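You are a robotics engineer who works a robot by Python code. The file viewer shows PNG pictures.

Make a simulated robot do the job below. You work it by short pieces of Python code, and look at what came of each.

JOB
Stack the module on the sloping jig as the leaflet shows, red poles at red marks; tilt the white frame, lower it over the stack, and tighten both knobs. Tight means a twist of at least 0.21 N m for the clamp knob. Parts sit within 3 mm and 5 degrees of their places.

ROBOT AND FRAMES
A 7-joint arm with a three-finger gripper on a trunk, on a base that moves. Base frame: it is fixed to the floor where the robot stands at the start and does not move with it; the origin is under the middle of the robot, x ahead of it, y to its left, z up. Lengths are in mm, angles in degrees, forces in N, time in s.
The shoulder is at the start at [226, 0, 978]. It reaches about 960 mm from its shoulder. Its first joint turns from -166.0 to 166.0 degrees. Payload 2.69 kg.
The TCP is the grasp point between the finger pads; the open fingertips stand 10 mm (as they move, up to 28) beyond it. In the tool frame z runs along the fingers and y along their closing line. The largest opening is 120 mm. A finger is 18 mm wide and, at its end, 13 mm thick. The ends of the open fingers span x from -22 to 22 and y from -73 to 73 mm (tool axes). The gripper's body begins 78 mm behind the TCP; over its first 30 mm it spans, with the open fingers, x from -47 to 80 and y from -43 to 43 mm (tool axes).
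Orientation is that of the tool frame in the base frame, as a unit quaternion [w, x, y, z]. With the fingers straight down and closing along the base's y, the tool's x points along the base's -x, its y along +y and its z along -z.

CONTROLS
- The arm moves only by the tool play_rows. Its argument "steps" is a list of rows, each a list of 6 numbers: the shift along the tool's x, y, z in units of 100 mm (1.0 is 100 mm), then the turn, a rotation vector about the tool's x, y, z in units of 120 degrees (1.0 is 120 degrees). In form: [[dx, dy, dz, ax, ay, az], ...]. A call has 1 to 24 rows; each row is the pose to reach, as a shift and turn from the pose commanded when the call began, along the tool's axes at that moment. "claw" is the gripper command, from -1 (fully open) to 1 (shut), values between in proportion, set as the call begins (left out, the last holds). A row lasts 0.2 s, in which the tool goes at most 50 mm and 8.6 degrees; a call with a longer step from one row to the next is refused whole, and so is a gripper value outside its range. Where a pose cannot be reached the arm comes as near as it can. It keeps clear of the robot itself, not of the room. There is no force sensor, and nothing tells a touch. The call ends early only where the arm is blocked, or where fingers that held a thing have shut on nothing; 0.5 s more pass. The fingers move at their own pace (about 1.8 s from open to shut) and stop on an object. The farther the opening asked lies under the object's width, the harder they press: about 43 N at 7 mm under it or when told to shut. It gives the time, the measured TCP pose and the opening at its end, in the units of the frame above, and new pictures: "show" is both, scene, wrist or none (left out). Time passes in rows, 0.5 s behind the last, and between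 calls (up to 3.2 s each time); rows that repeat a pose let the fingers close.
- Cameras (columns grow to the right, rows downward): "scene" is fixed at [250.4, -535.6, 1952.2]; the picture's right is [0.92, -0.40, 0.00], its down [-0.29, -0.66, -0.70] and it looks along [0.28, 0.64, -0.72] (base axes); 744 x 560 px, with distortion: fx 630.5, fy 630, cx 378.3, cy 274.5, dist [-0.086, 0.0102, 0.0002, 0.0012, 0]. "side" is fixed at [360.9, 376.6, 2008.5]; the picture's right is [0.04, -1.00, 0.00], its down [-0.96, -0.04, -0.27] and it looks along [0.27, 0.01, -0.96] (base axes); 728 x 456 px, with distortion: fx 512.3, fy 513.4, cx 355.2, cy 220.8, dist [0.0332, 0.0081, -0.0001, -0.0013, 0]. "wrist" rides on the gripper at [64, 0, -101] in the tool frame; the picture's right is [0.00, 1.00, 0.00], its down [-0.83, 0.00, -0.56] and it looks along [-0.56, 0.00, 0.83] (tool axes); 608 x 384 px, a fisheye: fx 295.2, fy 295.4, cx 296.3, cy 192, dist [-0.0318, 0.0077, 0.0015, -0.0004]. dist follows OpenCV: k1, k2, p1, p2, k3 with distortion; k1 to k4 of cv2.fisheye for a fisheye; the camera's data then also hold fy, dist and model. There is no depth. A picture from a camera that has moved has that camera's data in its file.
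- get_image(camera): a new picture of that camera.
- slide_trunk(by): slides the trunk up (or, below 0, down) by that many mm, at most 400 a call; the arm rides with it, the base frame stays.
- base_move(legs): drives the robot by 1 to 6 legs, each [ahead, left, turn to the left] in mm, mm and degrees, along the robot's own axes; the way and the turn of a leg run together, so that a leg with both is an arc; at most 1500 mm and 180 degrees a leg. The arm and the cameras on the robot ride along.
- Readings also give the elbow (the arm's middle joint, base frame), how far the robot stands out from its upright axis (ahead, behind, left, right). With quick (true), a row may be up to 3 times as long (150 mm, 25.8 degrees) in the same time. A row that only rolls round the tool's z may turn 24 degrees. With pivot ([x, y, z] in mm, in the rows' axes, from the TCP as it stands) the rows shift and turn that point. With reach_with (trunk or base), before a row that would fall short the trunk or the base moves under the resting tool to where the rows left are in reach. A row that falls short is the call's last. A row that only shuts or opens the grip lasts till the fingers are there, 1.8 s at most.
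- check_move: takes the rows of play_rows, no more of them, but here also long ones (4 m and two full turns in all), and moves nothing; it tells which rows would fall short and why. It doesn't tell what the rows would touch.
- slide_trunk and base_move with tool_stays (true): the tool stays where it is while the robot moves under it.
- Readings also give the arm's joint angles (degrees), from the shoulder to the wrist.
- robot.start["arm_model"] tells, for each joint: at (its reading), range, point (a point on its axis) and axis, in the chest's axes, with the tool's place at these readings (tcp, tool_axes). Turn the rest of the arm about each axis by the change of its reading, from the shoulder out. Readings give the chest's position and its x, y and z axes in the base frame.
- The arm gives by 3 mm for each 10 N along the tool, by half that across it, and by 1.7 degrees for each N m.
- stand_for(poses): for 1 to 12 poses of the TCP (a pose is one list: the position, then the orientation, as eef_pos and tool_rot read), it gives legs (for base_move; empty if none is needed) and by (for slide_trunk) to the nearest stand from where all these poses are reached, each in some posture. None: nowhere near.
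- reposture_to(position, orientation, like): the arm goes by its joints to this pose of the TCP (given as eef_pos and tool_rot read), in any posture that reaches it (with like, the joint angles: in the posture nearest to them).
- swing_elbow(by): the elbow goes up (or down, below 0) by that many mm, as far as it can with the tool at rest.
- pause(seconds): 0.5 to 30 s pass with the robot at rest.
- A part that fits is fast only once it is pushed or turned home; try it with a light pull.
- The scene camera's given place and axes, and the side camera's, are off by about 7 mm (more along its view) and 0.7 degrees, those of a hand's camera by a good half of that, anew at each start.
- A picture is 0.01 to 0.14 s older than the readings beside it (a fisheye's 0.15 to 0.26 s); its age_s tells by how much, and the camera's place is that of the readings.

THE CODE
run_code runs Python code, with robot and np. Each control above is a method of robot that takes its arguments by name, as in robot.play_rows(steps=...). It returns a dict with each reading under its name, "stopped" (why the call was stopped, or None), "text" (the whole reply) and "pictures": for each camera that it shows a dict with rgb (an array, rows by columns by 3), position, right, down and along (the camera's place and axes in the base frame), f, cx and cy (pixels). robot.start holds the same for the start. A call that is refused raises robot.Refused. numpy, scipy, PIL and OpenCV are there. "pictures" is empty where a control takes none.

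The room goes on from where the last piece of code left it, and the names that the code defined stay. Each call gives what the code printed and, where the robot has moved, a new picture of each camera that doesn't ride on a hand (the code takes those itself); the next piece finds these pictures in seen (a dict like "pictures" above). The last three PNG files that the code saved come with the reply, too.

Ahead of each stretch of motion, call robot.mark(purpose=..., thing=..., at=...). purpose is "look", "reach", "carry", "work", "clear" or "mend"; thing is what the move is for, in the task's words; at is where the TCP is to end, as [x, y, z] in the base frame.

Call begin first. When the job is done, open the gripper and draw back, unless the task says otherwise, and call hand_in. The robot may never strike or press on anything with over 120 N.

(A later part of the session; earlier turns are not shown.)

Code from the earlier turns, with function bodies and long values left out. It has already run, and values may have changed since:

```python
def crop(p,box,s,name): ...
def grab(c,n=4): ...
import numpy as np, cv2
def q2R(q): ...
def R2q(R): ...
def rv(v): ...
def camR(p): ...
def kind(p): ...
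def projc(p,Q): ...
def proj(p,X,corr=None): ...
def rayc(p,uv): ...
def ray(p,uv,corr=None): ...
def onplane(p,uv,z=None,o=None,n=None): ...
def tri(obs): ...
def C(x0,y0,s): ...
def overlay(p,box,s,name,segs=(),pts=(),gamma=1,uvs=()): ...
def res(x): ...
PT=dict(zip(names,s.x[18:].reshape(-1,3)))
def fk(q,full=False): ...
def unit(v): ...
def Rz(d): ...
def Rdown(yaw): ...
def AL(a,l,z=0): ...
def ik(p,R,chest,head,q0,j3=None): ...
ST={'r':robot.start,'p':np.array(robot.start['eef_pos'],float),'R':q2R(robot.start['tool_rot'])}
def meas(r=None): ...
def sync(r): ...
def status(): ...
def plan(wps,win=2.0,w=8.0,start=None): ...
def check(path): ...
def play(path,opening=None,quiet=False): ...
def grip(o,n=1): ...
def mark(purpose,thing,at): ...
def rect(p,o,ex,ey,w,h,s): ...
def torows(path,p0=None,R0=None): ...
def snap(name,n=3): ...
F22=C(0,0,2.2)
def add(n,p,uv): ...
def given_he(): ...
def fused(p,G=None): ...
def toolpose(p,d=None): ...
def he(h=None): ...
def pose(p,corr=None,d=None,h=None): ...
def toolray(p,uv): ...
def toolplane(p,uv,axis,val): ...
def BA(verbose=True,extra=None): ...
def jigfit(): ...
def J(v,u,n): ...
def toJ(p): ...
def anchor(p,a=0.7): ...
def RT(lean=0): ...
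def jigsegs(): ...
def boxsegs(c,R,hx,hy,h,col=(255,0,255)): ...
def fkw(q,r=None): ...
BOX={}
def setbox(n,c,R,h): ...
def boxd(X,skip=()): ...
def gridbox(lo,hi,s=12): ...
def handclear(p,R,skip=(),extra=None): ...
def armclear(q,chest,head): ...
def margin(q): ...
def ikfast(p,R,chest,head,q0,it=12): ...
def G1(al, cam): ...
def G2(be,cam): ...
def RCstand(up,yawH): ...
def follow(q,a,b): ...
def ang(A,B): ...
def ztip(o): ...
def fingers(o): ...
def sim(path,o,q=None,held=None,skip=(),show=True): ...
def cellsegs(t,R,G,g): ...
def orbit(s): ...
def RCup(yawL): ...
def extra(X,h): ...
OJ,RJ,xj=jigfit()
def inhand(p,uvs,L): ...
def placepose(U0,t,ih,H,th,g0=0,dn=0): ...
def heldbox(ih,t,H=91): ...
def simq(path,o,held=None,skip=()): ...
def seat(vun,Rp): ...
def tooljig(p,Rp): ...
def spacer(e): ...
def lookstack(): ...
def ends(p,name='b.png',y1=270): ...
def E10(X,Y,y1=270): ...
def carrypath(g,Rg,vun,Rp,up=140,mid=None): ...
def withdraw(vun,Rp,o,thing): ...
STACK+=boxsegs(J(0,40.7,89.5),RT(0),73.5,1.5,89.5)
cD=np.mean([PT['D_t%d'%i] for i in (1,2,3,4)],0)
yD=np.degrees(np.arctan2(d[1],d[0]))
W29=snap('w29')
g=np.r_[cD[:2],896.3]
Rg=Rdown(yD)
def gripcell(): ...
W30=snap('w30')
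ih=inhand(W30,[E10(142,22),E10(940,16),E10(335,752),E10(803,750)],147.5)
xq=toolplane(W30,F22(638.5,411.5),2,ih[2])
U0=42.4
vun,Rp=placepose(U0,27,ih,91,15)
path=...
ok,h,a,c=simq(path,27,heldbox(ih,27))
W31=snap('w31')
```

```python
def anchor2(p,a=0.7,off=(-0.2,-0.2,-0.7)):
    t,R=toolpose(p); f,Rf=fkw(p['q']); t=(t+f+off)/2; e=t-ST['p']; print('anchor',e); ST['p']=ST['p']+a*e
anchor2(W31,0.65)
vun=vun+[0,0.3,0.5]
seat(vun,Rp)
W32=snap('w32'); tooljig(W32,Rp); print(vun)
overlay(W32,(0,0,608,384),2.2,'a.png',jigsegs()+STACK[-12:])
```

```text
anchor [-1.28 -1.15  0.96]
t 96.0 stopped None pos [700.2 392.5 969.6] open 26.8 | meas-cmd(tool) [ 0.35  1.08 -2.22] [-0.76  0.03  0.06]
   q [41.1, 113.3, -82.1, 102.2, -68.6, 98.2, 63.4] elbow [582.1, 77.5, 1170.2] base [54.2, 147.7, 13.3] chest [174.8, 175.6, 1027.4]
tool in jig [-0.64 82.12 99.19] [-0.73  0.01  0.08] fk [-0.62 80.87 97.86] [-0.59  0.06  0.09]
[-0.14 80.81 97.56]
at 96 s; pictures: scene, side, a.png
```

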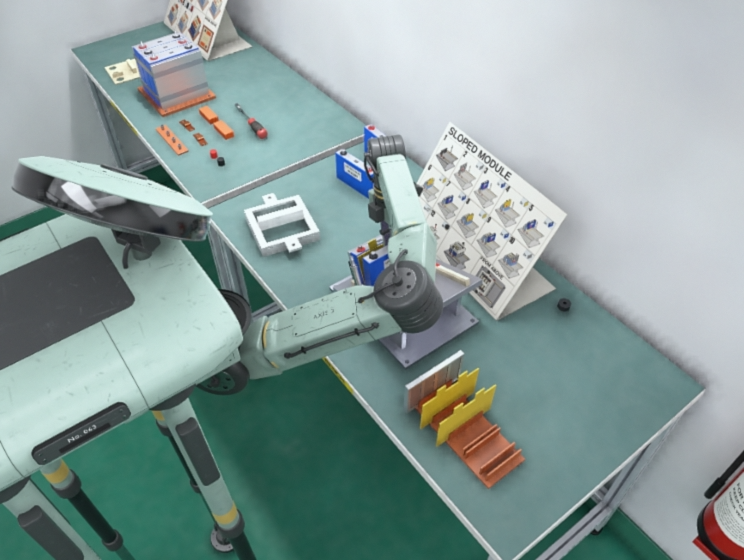

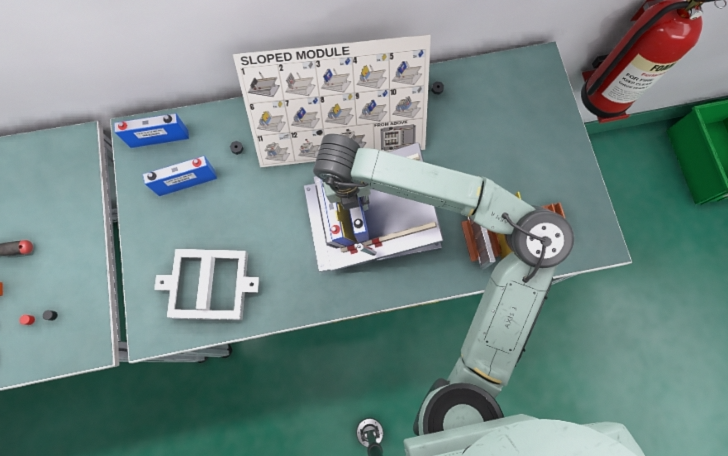

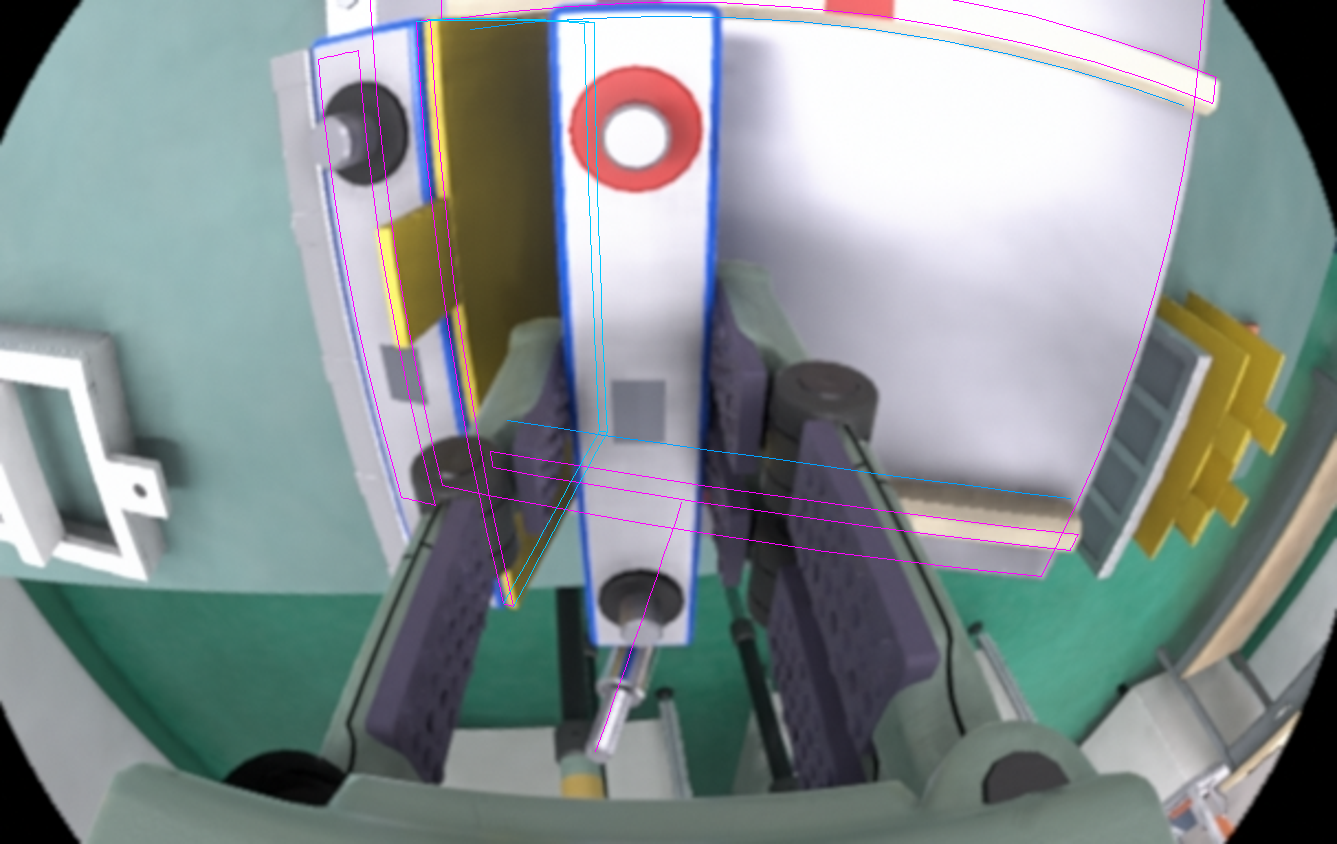

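```python
cY,yY=spacer('Y2');print(cY,yY)
setbox('stack',J(0,35,55),RJ,[74,35,55])
def torack(vun,Rp,cY,yY): return plan([(J(*(vun+[0,-0.5,26])),Rp,9),(J(*(vun+[0,12,55])),Rp,25),(J(0,270,105),RT(21),48),(cY+[0,0,115],Rdown(yY),48),(cY+[0,0,72],Rdown(yY),30)])
path=torack(vun,Rp,cY,yY)
ok,h,a,c=simq(path,33); assert ok and a>30
mark('clear','cell',J(*(vun+[0,12,55])))
grip(33)
mark('reach','spacer',cY+[0,0,7])
play(path)
W33=snap('w33'); overlay(W33,(0,0,608,384),2.2,'a.png',boxsegs(cY,Rdown(yY),73.5,1.6,90))
STACK+=boxsegs(J(0,55.9,91),RT(0),73.5,13.5,91)
lookstack()
```

```text
[684.04  -1.99 893.74] 13.078608903623921
hand [-26, -24, -15, -7, 8, 21, 58, 85, 81, 79, 81, 84, 76, 67, 50, 33, 27] 
arm [93, 99, 107, 119, 136, 151, 168, 189, 193, 202, 202, 210, 204, 196, 177, 158, 151] 
held [] 
q [ 39. 105. -81.  98. -71.  99.  15.] [ 95. 112. -68. 106. -67. 107.  64.]
17 rows: every row is in reach
t 96.7 stopped None pos [701. 395. 968.] open 32.8 | meas-cmd(tool) [ 1.69 -1.33 -0.86] [-0.18 -0.02 -0.06]
   q [41.1, 113.0, -82.0, 102.3, -68.5, 97.8, 63.4] elbow [581.2, 76.1, 1174.0] base [54.2, 147.8, 13.3] chest [174.6, 175.9, 1027.4]
t 100.5 stopped None pos [686.   -2.9 967.4] open 32.8 | meas-cmd(tool) [ 1.7   1.33 -1.66] [-0.13  0.1  -0.13]
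   q [94.3, 103.7, -74.1, 105.5, -72.3, 101.2, 15.2] elbow [357.6, -137.8, 1121.7] base [54.2, 147.7, 13.3] chest [174.7, 175.7, 1027.5]
at 100 s; pictures: scene, side, a.png, b.png, c.png
```

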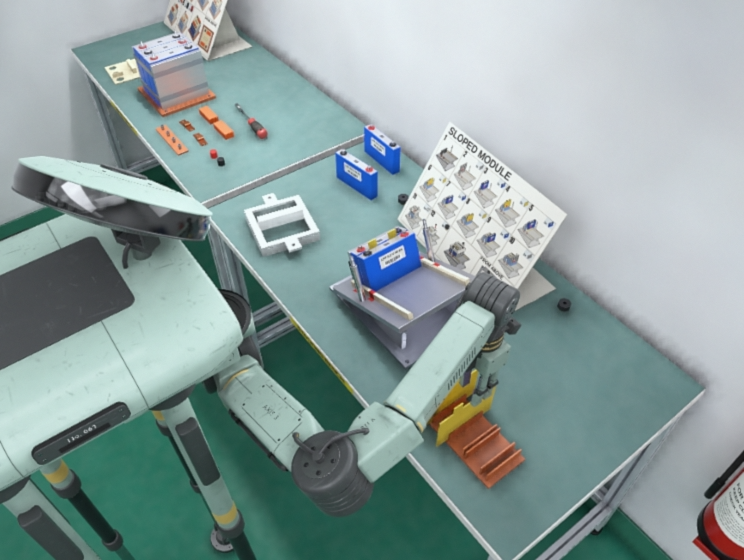

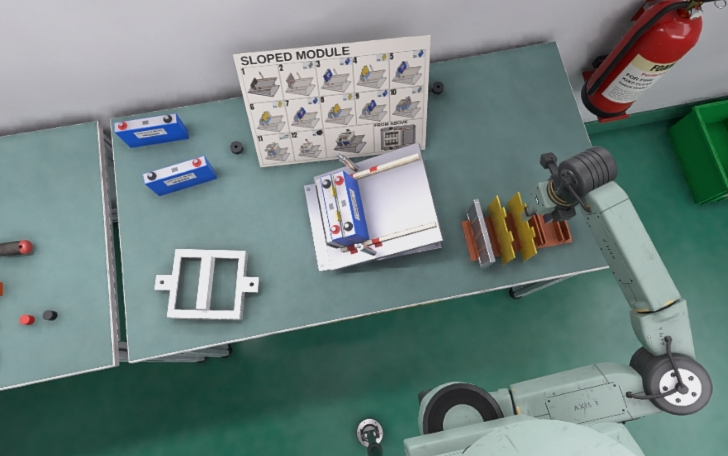

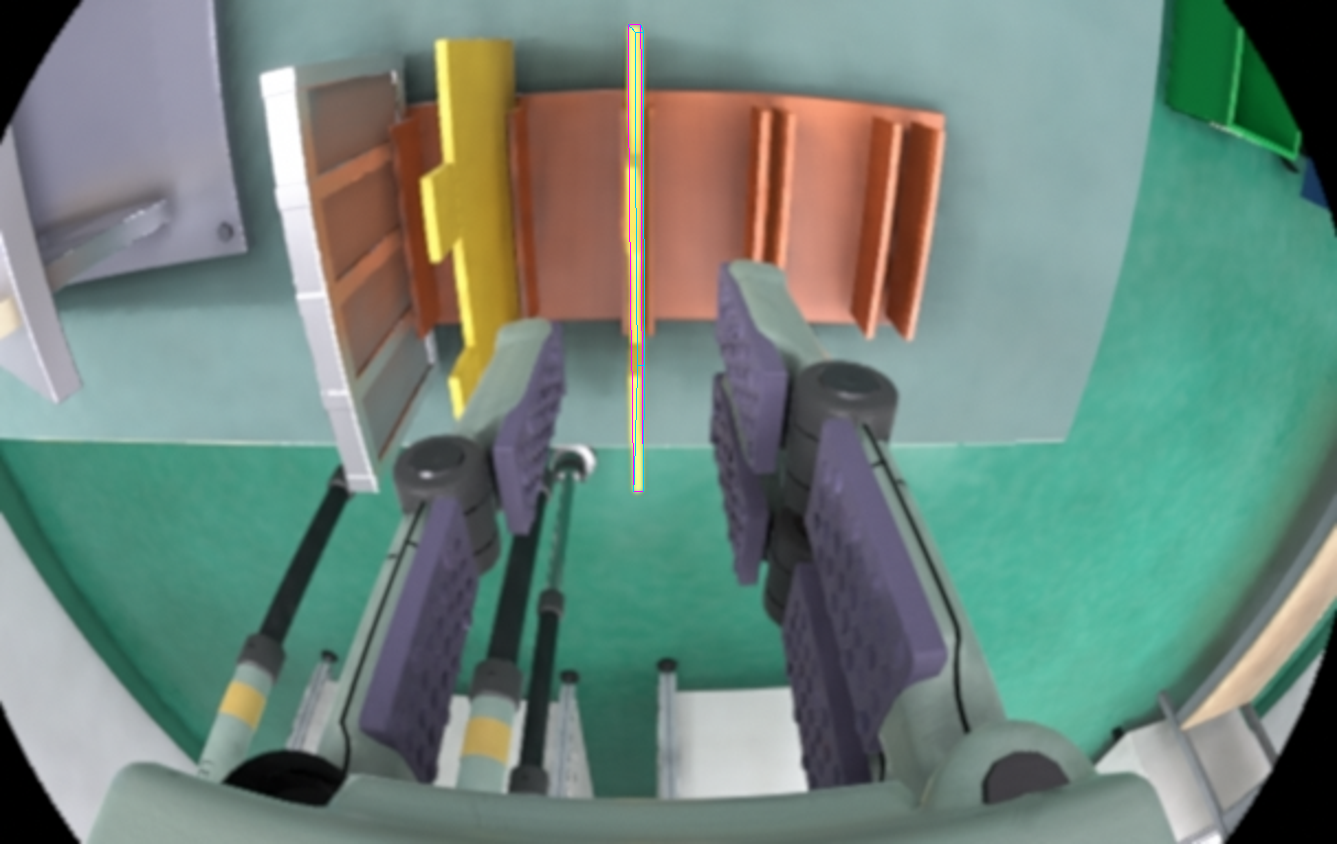

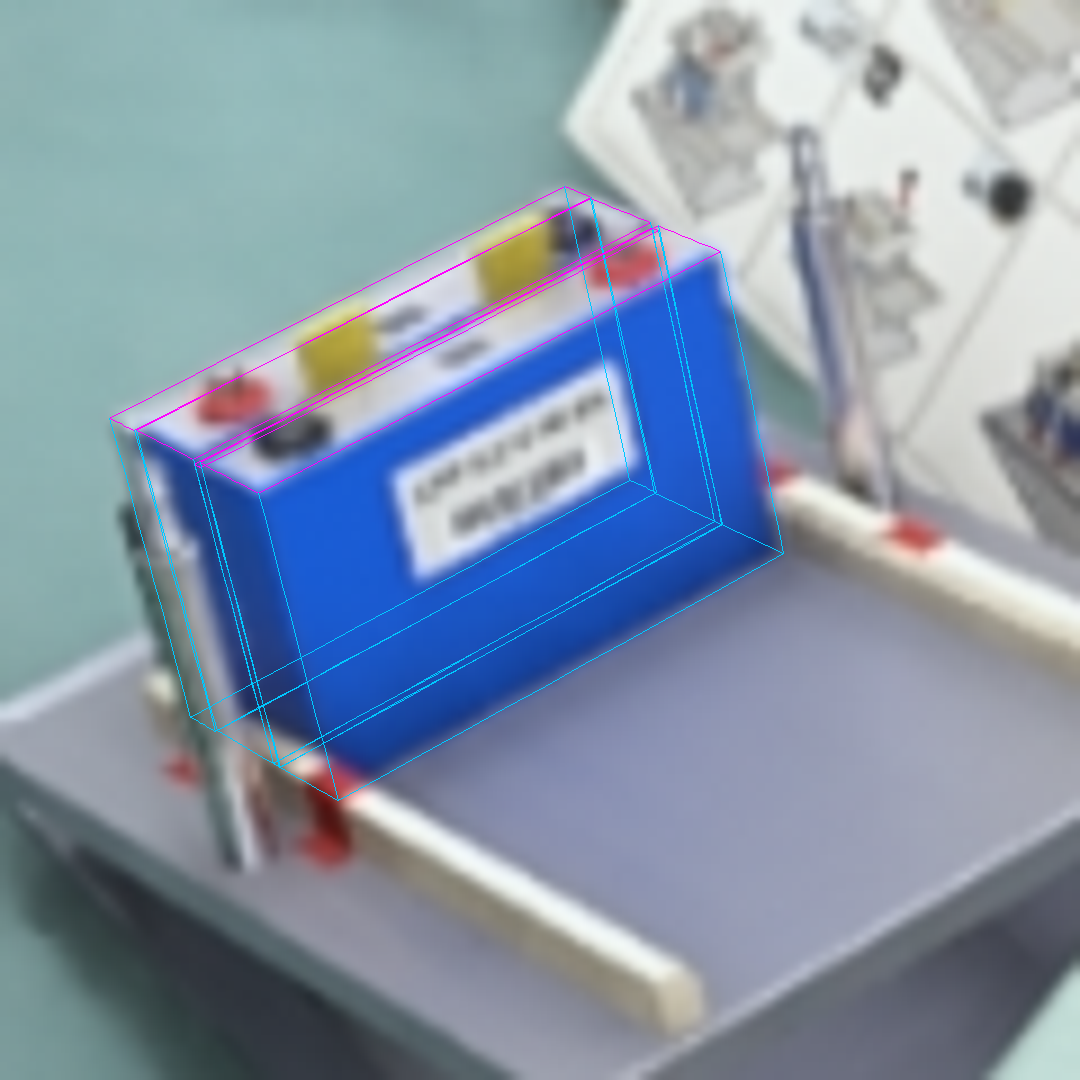

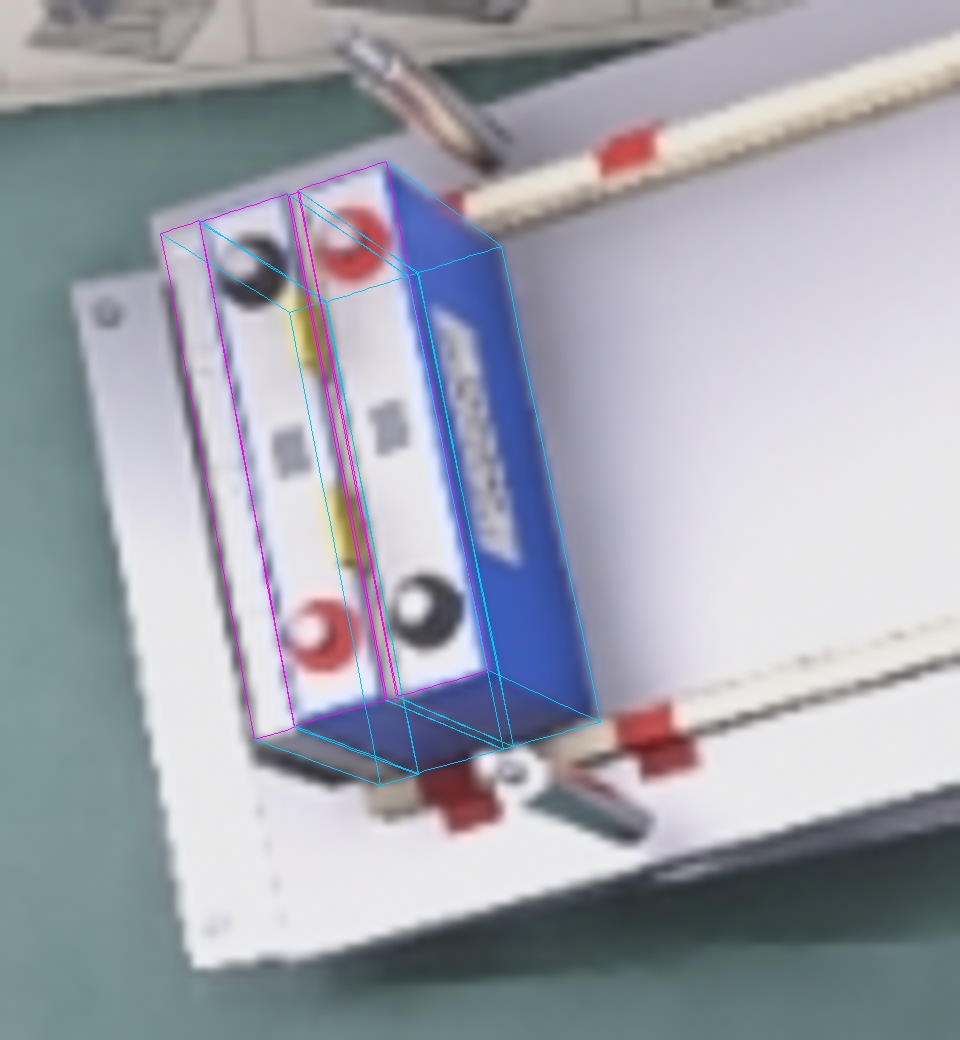

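```python
def spacer_inhand(p,cY,off=-0.7):
    col=p['rgb'][280:305,290:293,0].astype(float).mean(1); hi=col[6:11].max(); lo=col[-4:].mean(); th=(hi+lo)/2
    i=np.where(col>th)[0].max(); row=280+i+(col[i]-th)/(col[i]-col[i+1])
    z=(toolpose(p)[0][2]+fkw(p['q'])[0][2]+off)/2-cY[2]; x=toolplane(p,(291,row),2,z)[0]+73.4; print('row',row,'x',x,'z',z); return np.array([x,0,z])
anchor2(W33,0.8)
g=cY+[0,0,7];Rg=Rdown(yY)
play(plan([(g,Rg,25)]),22)
r=grip(0); assert 2<r['opening']<4
W34=snap('w34'); ih=spacer_inhand(W34,cY); assert abs(ih[0])<3
U0=69.5; vun,Rp=placepose(U0,3,ih,89.5,16.5,0.7,0.3);print(vun)
BOX.pop('Y2')
path=carrypath(g,Rg,vun,Rp,150)
ok,h,a,c=simq(path,3,heldbox(ih,3),skip=('rack',))
assert ok and h>18 and a>30 and min(c[2:])>=10
mark('carry','spacer',J(*vun))
play(path)
W35=snap('w35'); tooljig(W35,Rp); print(toJ(ST['p']))
overlay(W35,(0,0,608,384),2.2,'a.png',jigsegs()+STACK[-12:])
```

```text
anchor [ 1.53 -0.78  0.72]
t 101.9 stopped None pos [683.7  -2.2 900.3] open 21.8 | meas-cmd(tool) [-0.38  0.13  0.44] [-0.11 -0.01 -0.13]
   q [95.3, 99.1, -80.1, 110.1, -78.1, 96.1, 16.5] elbow [359.6, -145.6, 1091.7] base [54.2, 147.7, 13.3] chest [174.7, 175.8, 1027.4]
t 103.1 stopped None pos [683.6  -2.3 900.3] open 3.3 | meas-cmd(tool) [-0.5   0.21  0.44] [-0.11 -0.01 -0.13]
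   q [95.3, 99.1, -80.1, 110.1, -78.1, 96.1, 16.6] elbow [359.6, -145.6, 1091.7] base [54.2, 147.7, 13.3] chest [174.7, 175.7, 1027.4]
row 294.4915919282511 x -0.4708202916926325 z 5.946658683858118
[ 0.47 98.75 92.24]
hand [30, 34, 36, 62, 95, 112, 119, 131, 118, 114, 108, 102, 75, 43, 26, 21] 
arm [100, 116, 145, 185, 222, 240, 247, 242, 239, 239, 230, 201, 169, 146, 134, 130] 
held [9, 25, 47, 47, 46, 45, 52, 73, 70, 40, 27, 25, 22, 18, 14, 13] 
q [ 44. 100. -80.  95. -77.  96.  14.] [ 95. 117. -69. 110. -62. 106.  61.]
16 rows: every row is in reach
t 106.7 stopped None pos [ 704.4  375.1 1005.1] open 3.3 | meas-cmd(tool) [-0.1  -1.95 -1.08] [ 0.08 -0.29  0.17]
   q [44.7, 114.9, -78.2, 100.2, -65.4, 100.0, 59.8] elbow [564.1, 60.1, 1184.1] base [54.2, 147.7, 13.3] chest [175.3, 176.2, 1028.7]
tool in jig [  0.15 111.86 125.54] [ 0.12 -0.2   0.1 ] fk [  0.17 111.32 126.26] [ 0.19 -0.08  0.13]
[  0.47 112.75 124.24]
at 107 s; pictures: scene, side, a.png
```

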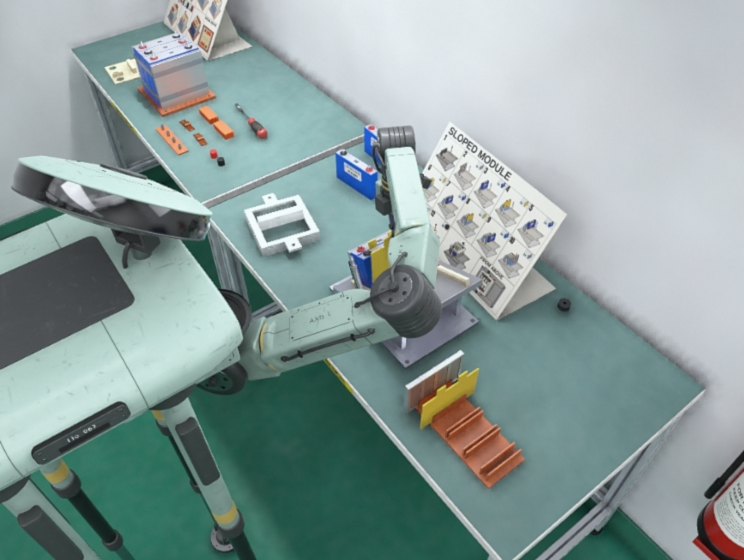

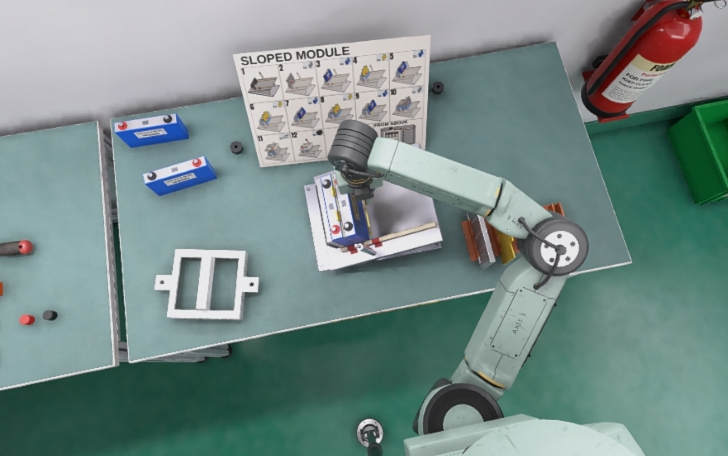

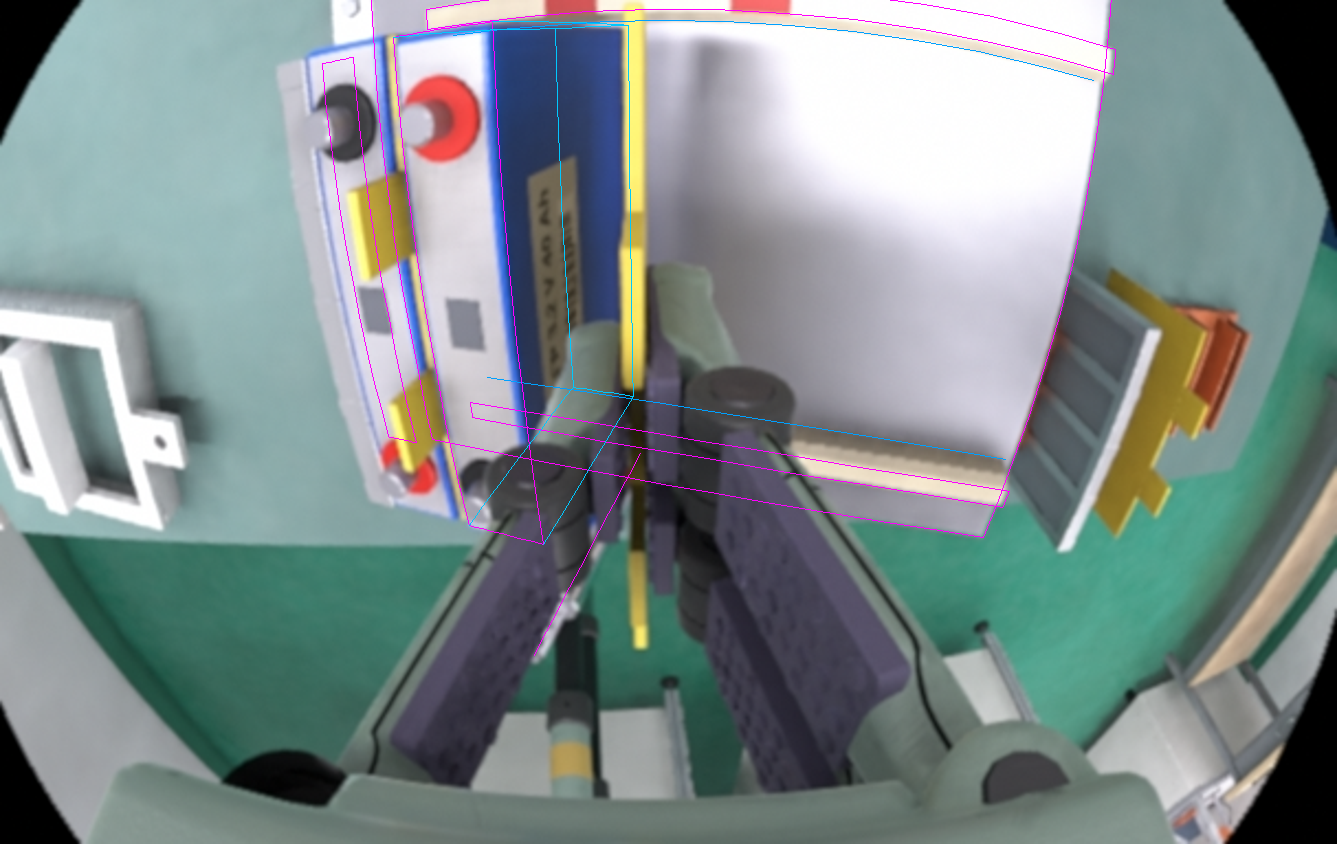

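```python
anchor2(W35,0.65)
seat(vun,Rp)
W36=snap('w36'); tooljig(W36,Rp); print(vun)
e=toJ((toolpose(W36)[0]+fkw(W36['q'])[0])/2)-vun; assert np.abs(e).max()<3, e
withdraw(vun,Rp,13,'spacer')
STACK+=boxsegs(J(0,71,89.5),RT(0),73.5,1.5,89.5); setbox('stack',J(0,36.3,55),RJ,[74,36.3,55])
W37=snap('w37'); overlay(W37,(0,0,608,384),2.2,'a.png',STACK[-12:])
for e in 'BC': print(e,{k:PT[k] for k in PT if k.startswith(e+'_')})
```

```text
anchor [-0.43  1.41  1.38]
t 108.2 stopped None pos [703.5 375.8 970.1] open 3.3 | meas-cmd(tool) [-0.81 -0.69 -1.4 ] [-0.06 -0.07  0.07]
   q [44.9, 112.6, -81.1, 103.4, -68.1, 96.9, 61.2] elbow [575.3, 56.6, 1172.4] base [54.2, 147.7, 13.3] chest [175.0, 175.9, 1028.8]
tool in jig [-0.63 98.17 92.61] [-0.07 -0.06  0.04] fk [-0.6  98.17 92.09] [-0.02 -0.04  0.12]
[ 0.47 98.75 92.24]
t 108.8 stopped None pos [703.4 374.8 967.4] open 12.8 | meas-cmd(tool) [-1.14  0.05  1.37] [-0.06 -0.06 -0.04]
   q [44.8, 112.6, -81.3, 103.6, -68.2, 96.7, 61.3] elbow [570.4, 56.4, 1170.0] base [54.2, 147.7, 13.3] chest [175.3, 176.1, 1028.6]
t 110.2 stopped None pos [ 704.6  384.  1008.9] open 12.8 | meas-cmd(tool) [2.11 2.18 1.2 ] [-0.06 -0.07  0.07]
   q [43.2, 115.6, -78.7, 99.3, -65.1, 100.1, 60.3] elbow [567.3, 69.0, 1187.5] base [54.2, 147.7, 13.3] chest [175.3, 176.1, 1028.7]
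B {'B_t4': array([797.07, 740.35, 888.83]), 'B_t3': array([820.12, 748.01, 889.54]), 'B_b4': array([799.08, 738.18, 800.51]), 'B_t1': array([746.04, 876.69, 887.95]), 'B_b1': array([744.49, 875.04, 802.21])}
C {'C_t1': array([871.98, 964.84, 887.83]), 'C_t4': array([904.93, 824.58, 883.74]), 'C_t3': array([926.81, 827.17, 889.13]), 'C_b4': array([902.35, 821.2 , 801.21]), 'C_b1': array([870.93, 964.98, 800.14])}
at 110 s; pictures: scene, side, a.png
```

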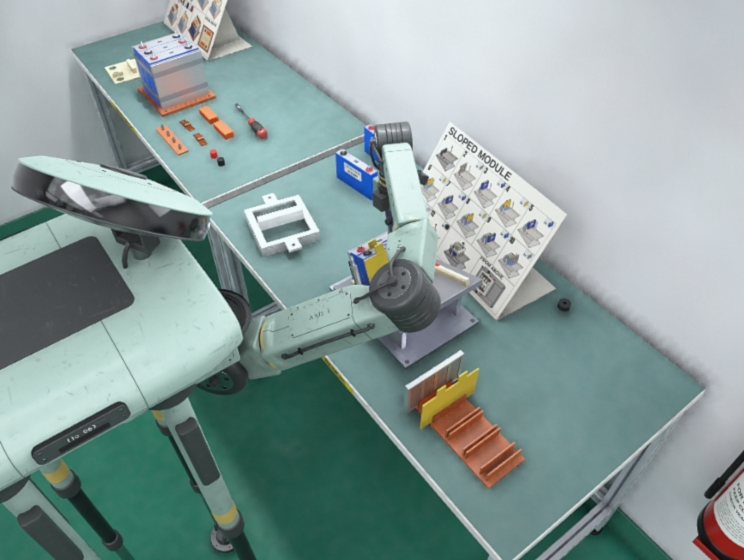

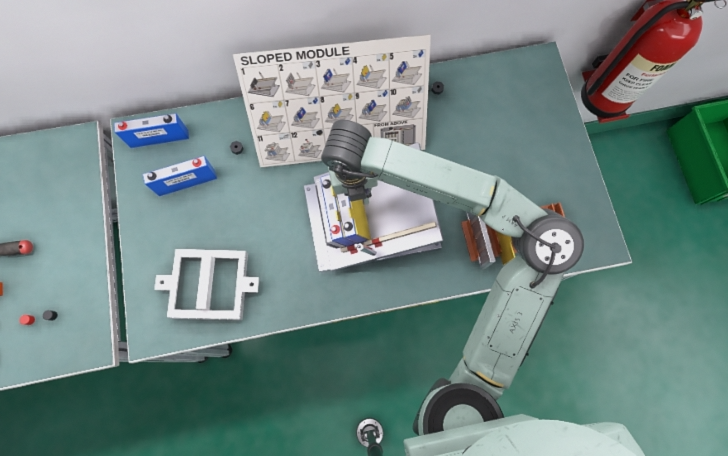

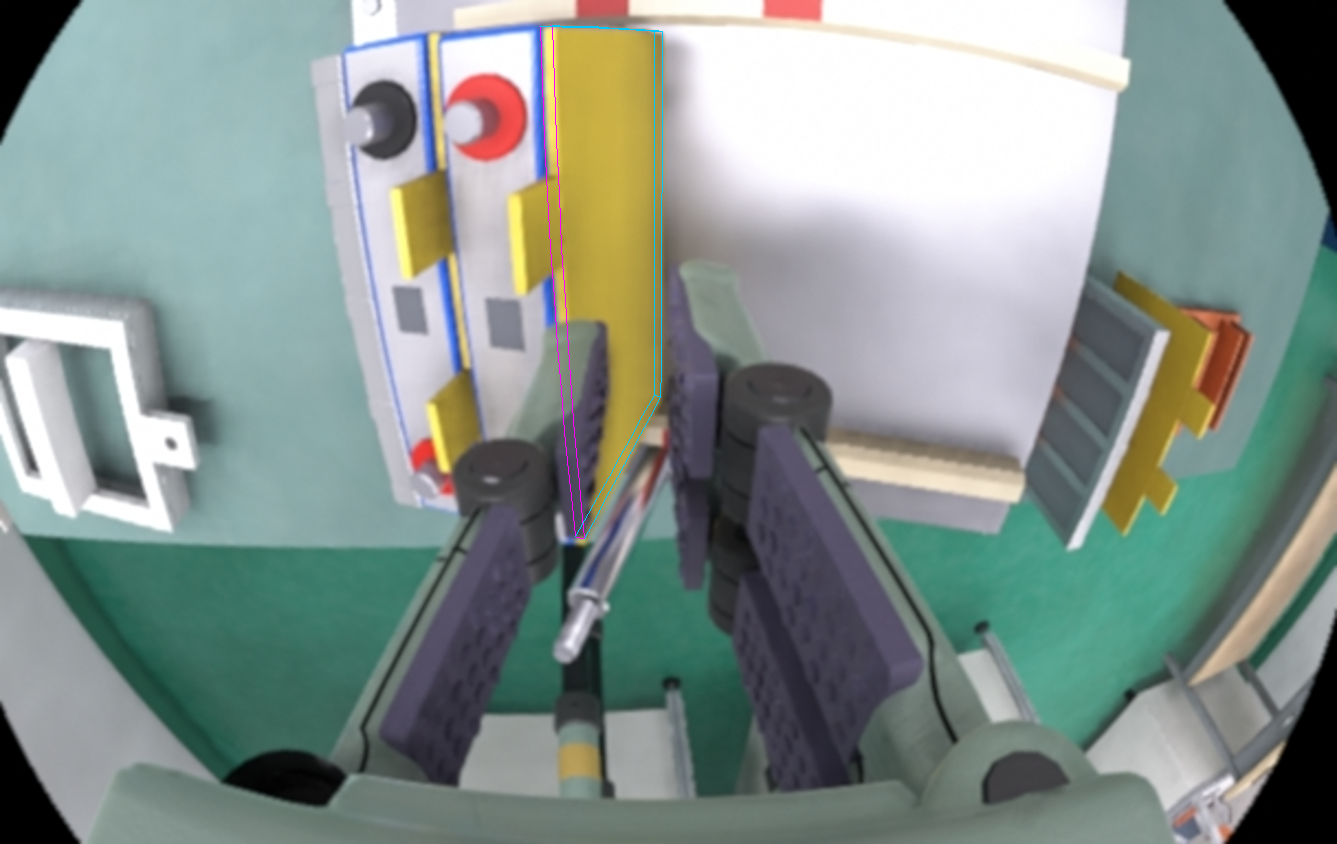

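```python
def cellpose(e,sgn=1):
    a,b=PT[e+'_t1'],PT[e+'_t4']; d=unit((a-b)*[1,1,0]); n=np.array([d[1],-d[0],0]); c=(a+b)/2+12.8*n; c[2]=889.2; return c,np.degrees(np.arctan2(d[1],d[0]))
cB_,yB=cellpose('B'); cC_,yC=cellpose('C'); print(cB_,yB,cC_,yC)
path=plan([(ST['p']+[0,0,48],Rdown(30),25)],win=1.5)
ok,h,a,c=simq(path,13); assert ok
mark('reach','cell',cB_+[0,0,7])
play(path)
ch=np.array(ST['r']['chest position']);A=np.array(ST['r']['chest axes']); leg=A@(AL(325,465,1028)-ch); print(leg)
r=robot.base_move(legs=[[float(leg[0]),float(leg[1]),0]]); sync(r); status()
W38=snap('w38'); overlay(W38,(0,0,608,384),2.2,'a.png',jigsegs()+boxsegs(cB_,Rdown(yB),73.5,13.5,91),[PT[k] for k in PT if k[0] in 'Fks'])
path=plan([(cB_+[-10,-10,115],Rdown(yB-12),45),(cB_+[0,0,78],Rdown(yB),30)])
ok,h,a,c=simq(path,52)
```

```text
[783.55 813.01 889.2 ] 110.52094538107846 [900.92 897.64 889.2 ] 103.22145588813476
hand [11, 29, 47, 54] 
arm [140, 158, 176, 183] 
held [] 
q [ 43. 112. -76.  95. -66. 102.  44.] [ 43. 114. -70.  99. -65. 106.  59.]
4 rows: every row is in reach
t 111.4 stopped None pos [ 703.6  385.4 1056.2] open 12.8 | meas-cmd(tool) [1.19 1.07 1.72] [-0.14  0.08 -0.13]
   q [43.7, 114.8, -71.9, 95.3, -63.0, 104.0, 42.4] elbow [568.5, 66.0, 1189.3] base [54.2, 147.7, 13.3] chest [175.3, 176.1, 1028.7]
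[117.06 332.    -0.7 ]
t 114.6 stopped None pos [ 739.   735.3 1057.6] open 12.8 | meas-cmd(tool) [0. 0. 0.] [0. 0. 0.]
   q [43.5, 114.9, -72.0, 95.1, -62.9, 104.1, 42.4] elbow [605.9, 416.8, 1191.9] base [92.2, 497.9, 13.3] chest [210.6, 525.8, 1028.7]
hand [130, 125, 118, 112, 106, 101, 95, 89, 83, 75, 59, 45, 40] 
arm [135, 131, 127, 124, 122, 122, 121, 121, 120, 118, 113, 107, 106] 
held [] 
q [ 30. 105. -80.  87. -75. 100. -37.] [ 43. 114. -71.  95. -64. 106.  41.]
13 rows: every row is in reach
at 115 s; pictures: scene, side, a.png
```

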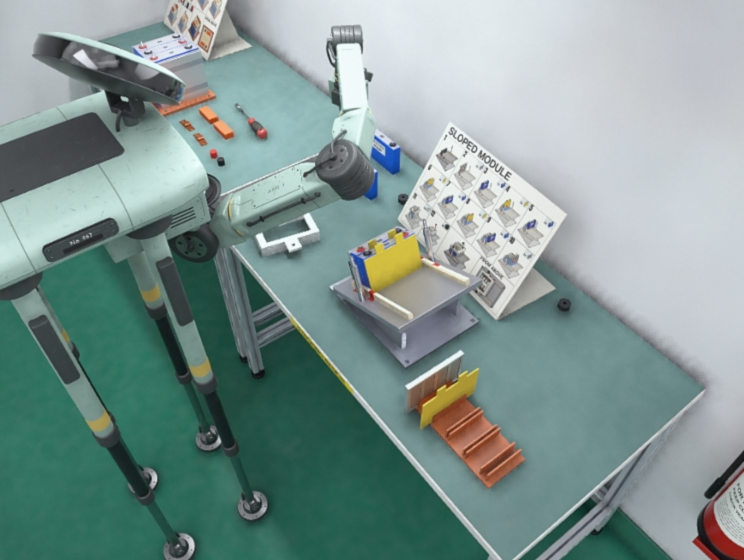

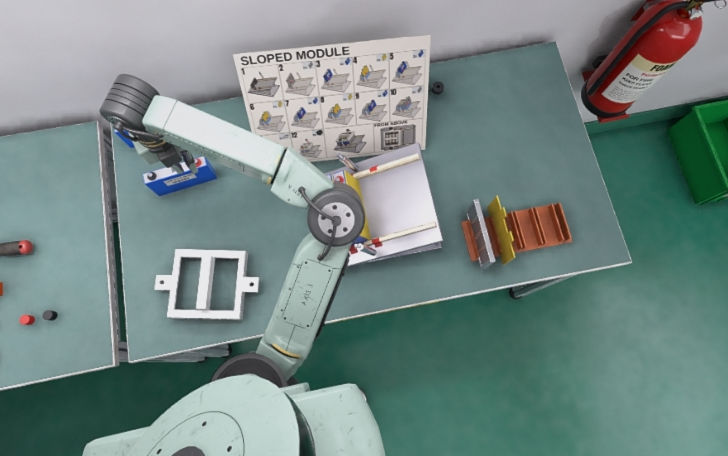

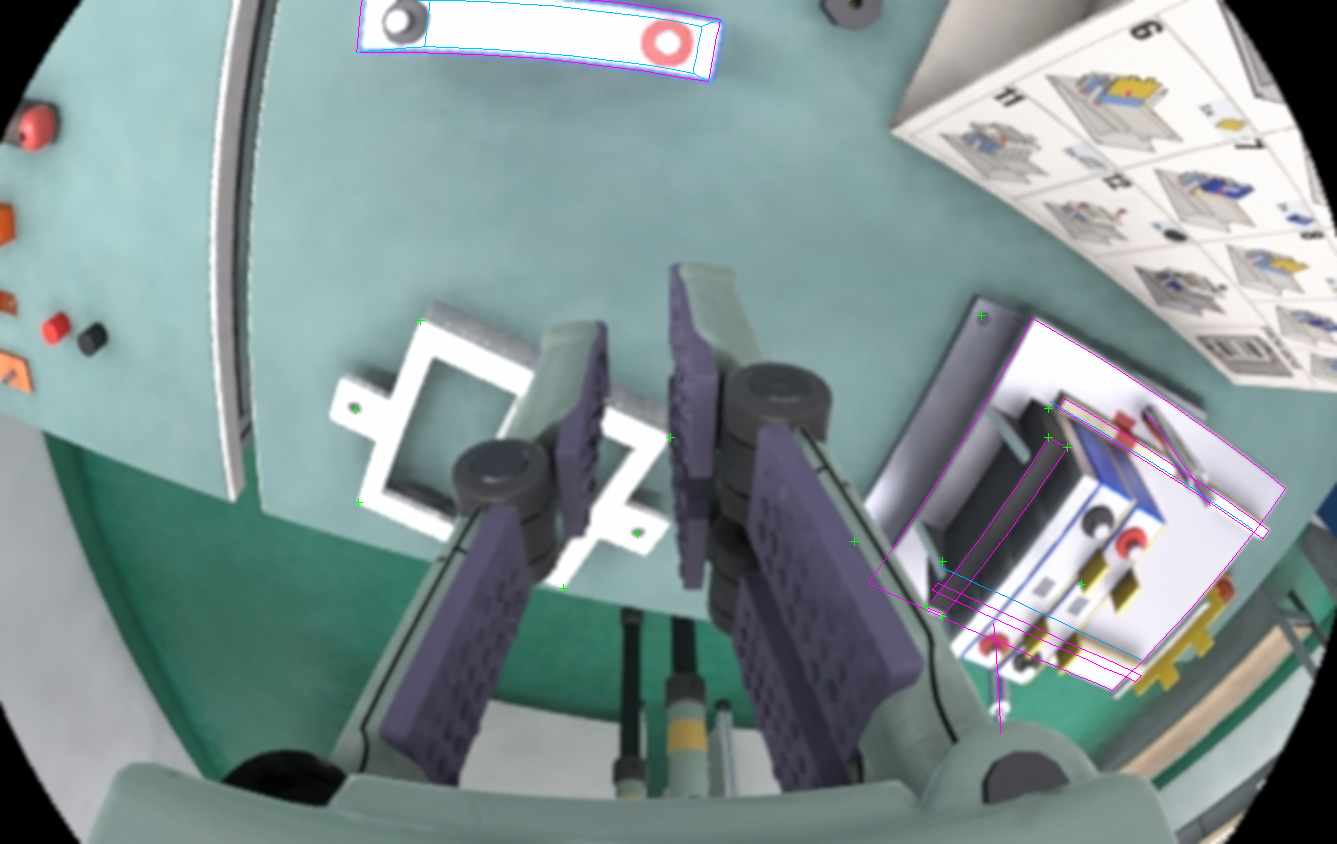

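```python
play(path,52)
W39=snap('w39'); overlay(W39,(0,0,608,384),2.2,'a.png',boxsegs(cB_,Rdown(yB),73.5,13.5,91)+boxsegs(cC_,Rdown(yC),73.5,13.5,91)); ends(W39,'b.png',185)
def nowclear():
    r=ST['r'];A=np.array(r['chest axes']);return armclear(np.array(r['joint angles']),np.array(r['chest position']),np.degrees(np.arctan2(A[0,1],A[0,0])))
print(nowclear())
```

```text
t 117.5 stopped None pos [781.6 812.6 967.5] open 52.3 | meas-cmd(tool) [ 0.3  -1.97 -0.3 ] [ 0.35 -0.1   0.06]
   q [29.5, 104.1, -78.9, 87.2, -76.0, 101.7, -36.6] elbow [651.2, 487.5, 1122.4] base [92.3, 498.1, 13.3] chest [210.7, 526.2, 1028.3]
(101, 'stack')
at 118 s; pictures: scene, side, a.png, b.png
```

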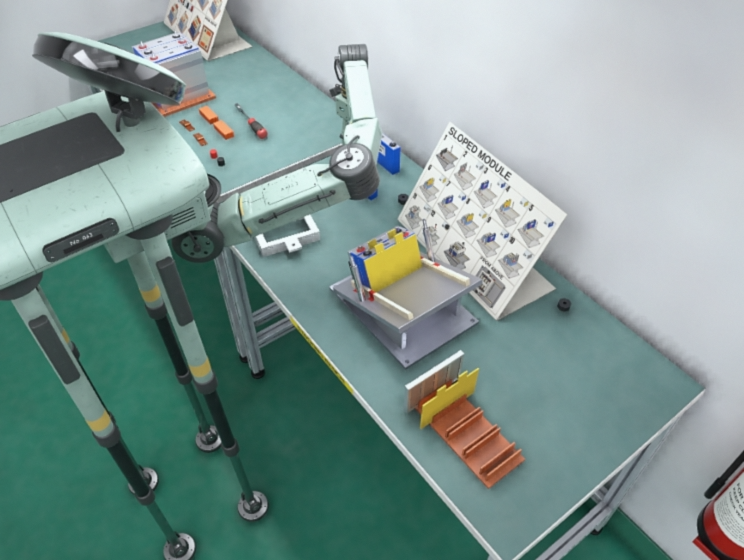

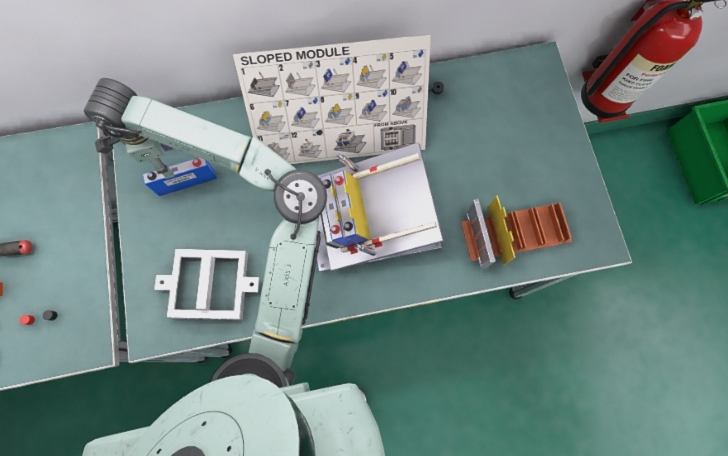

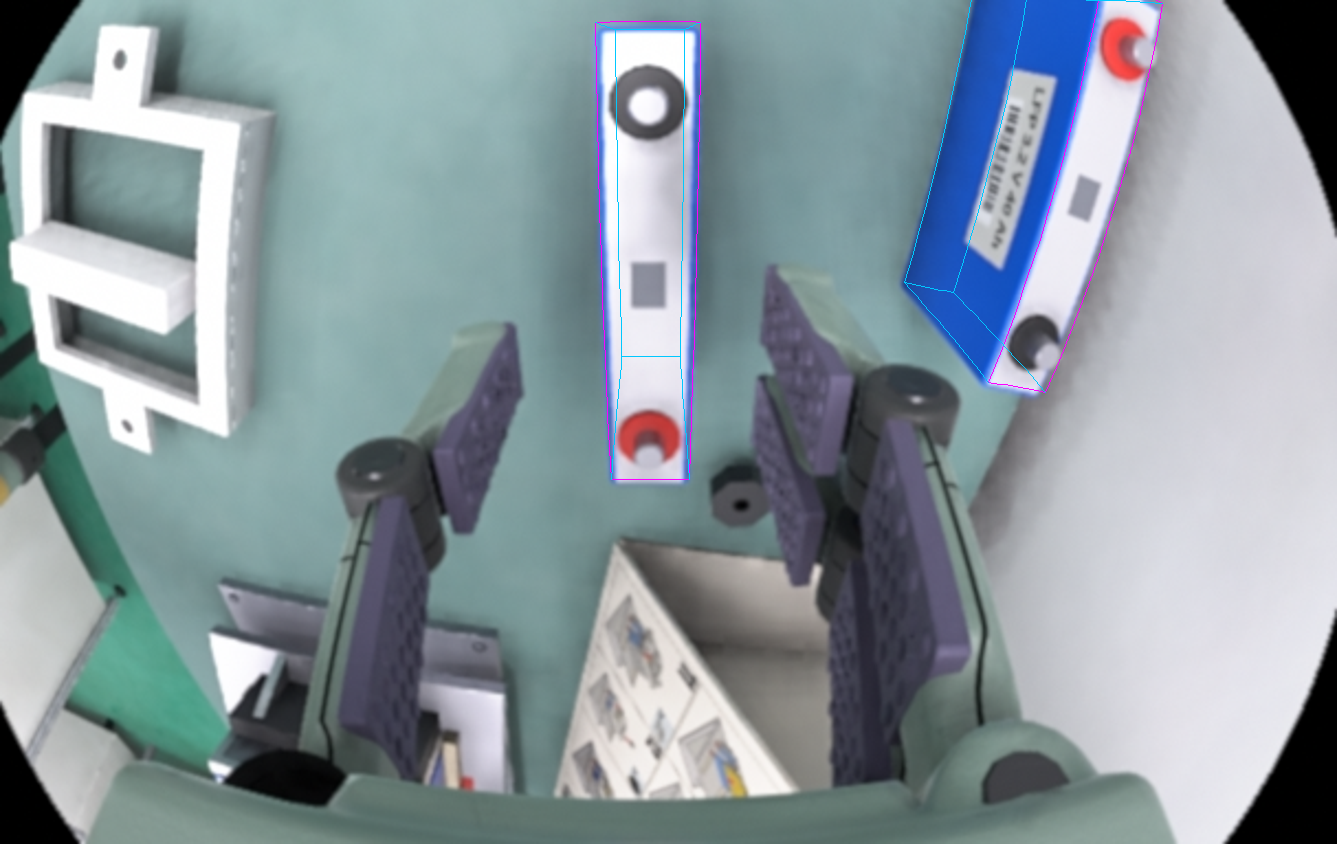

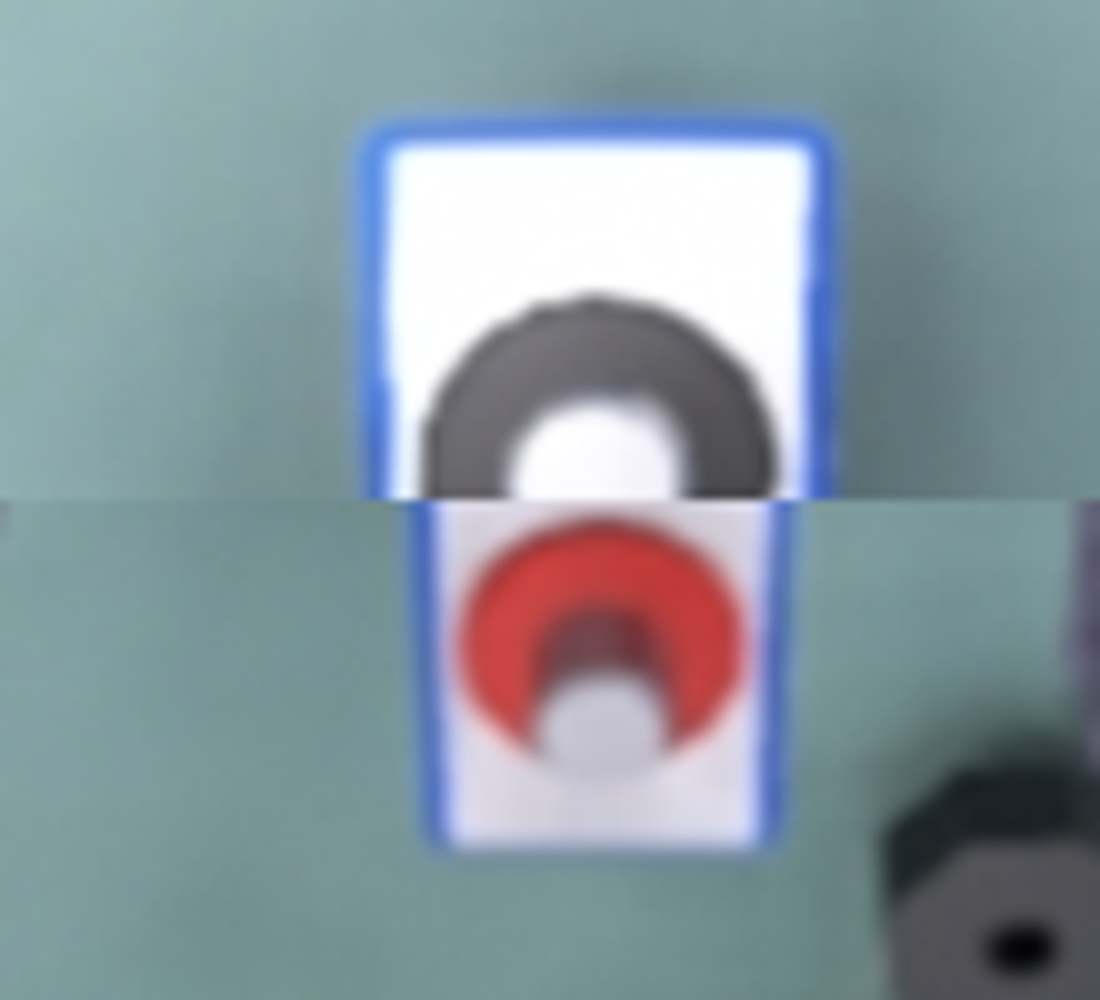

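```python
def qrcenter(p,y0=160,y1=215):
    a=p['rgb'][y0:y1,272:310].astype(float).mean(2); w=np.clip((np.percentile(a,80)-a)/(np.percentile(a,80)-np.percentile(a,10)),0,1); w=(w>0.5)*1.
    yy,xx=np.mgrid[y0:y1,272:310]; return np.array([(xx*w).sum(),(yy*w).sum()])/w.sum()
def cell_inhand(p,off=-0.7):
    z=(toolpose(p)[0][2]+fkw(p['q'])[0][2]+off)/2-889.4; uv=qrcenter(p); x=toolplane(p,uv,2,z); print('qr',uv,x); x[1]=0; return x
print(qrcenter(W30),F22(638.5,411.5))
cB_=onplane(W39,qrcenter(W39,108,150),889.4); print(cB_)
anchor(W39,0.7)
g=np.r_[cB_[:2],896.5];Rg=Rdown(yB)
play(plan([(g,Rg,22)]),44)
gripcell()
W40=snap('w40'); overlay(W40,(0,0,608,384),2.2,'a.png'); ih=cell_inhand(W40)
U0=72.7; vun,Rp=placepose(U0,27,ih,91,15,0.3);print(vun)
BOX.pop('B')
path=plan([(g+[0,0,35],Rg,22),(g+[-15,-30,130],Rdown(yB-15),45),(AL(790,380,1110),Rdown(35),48),(J(0,150,212),Rdown(13),45),(J(*(vun+[0,30,62])),RT(18),35),(J(*(vun+[0,14,32])),Rp,22)])
ok,h,a,c=simq(path,27,heldbox(ih,27))
```

```text
[294.44 182.33] (289.7272727272727, 186.54545454545453)
[779.96 809.39 889.4 ]
anchor [-1.78  0.09  0.05] [-0.25  0.2  -0.11]
t 119.0 stopped None pos [780.1 810.8 895.4] open 43.9 | meas-cmd(tool) [1.27 0.62 1.1 ] [-0.09  0.07  0.25]
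   q [31.4, 99.0, -83.5, 92.6, -80.7, 95.9, -34.8] elbow [657.3, 473.9, 1090.1] base [92.3, 498.2, 13.3] chest [210.7, 526.1, 1028.3]
t 120.2 stopped None pos [780.3 811.  895.9] open 27.4 | meas-cmd(tool) [1.39 0.88 0.6 ] [-0.76  0.11  0.16]
   q [31.7, 99.1, -83.4, 93.2, -81.0, 95.5, -34.6] elbow [654.7, 470.9, 1086.6] base [92.3, 498.2, 13.3] chest [210.8, 526.2, 1028.2]
t 120.8 stopped None pos [781.5 811.4 896.5] open 27.4 | meas-cmd(tool) [ 1.34  2.14 -0.  ] [-0.25  0.04  0.16]
   q [31.4, 99.0, -83.5, 92.5, -80.7, 95.9, -34.8] elbow [657.4, 470.6, 1088.5] base [92.3, 498.1, 13.3] chest [210.9, 526.2, 1028.2]
qr [290.02 186.78] [-0.51  0.23  6.7 ]
[  0.51 111.33  97.86]
hand [74, 90, 99, 121, 146, 164, 167, 175, 168, 153, 142, 137, 130, 116, 101, 97, 83, 59, 35, 23, 20] 
arm [69, 80, 95, 113, 126, 127, 128, 131, 136, 145, 157, 169, 180, 180, 180, 180, 180, 180, 162, 145, 139] 
held [4, 20, 50, 89, 113, 125, 143, 131, 110, 93, 80, 72, 63, 50, 35, 26, 21, 26, 21, 16, 14] 
q [ 31. 100. -84.  90. -80.  96. -35.] [ 95. 115. -58. 108. -55. 111.  22.]
21 rows: every row is in reach
at 121 s; pictures: scene, side, a.png
```

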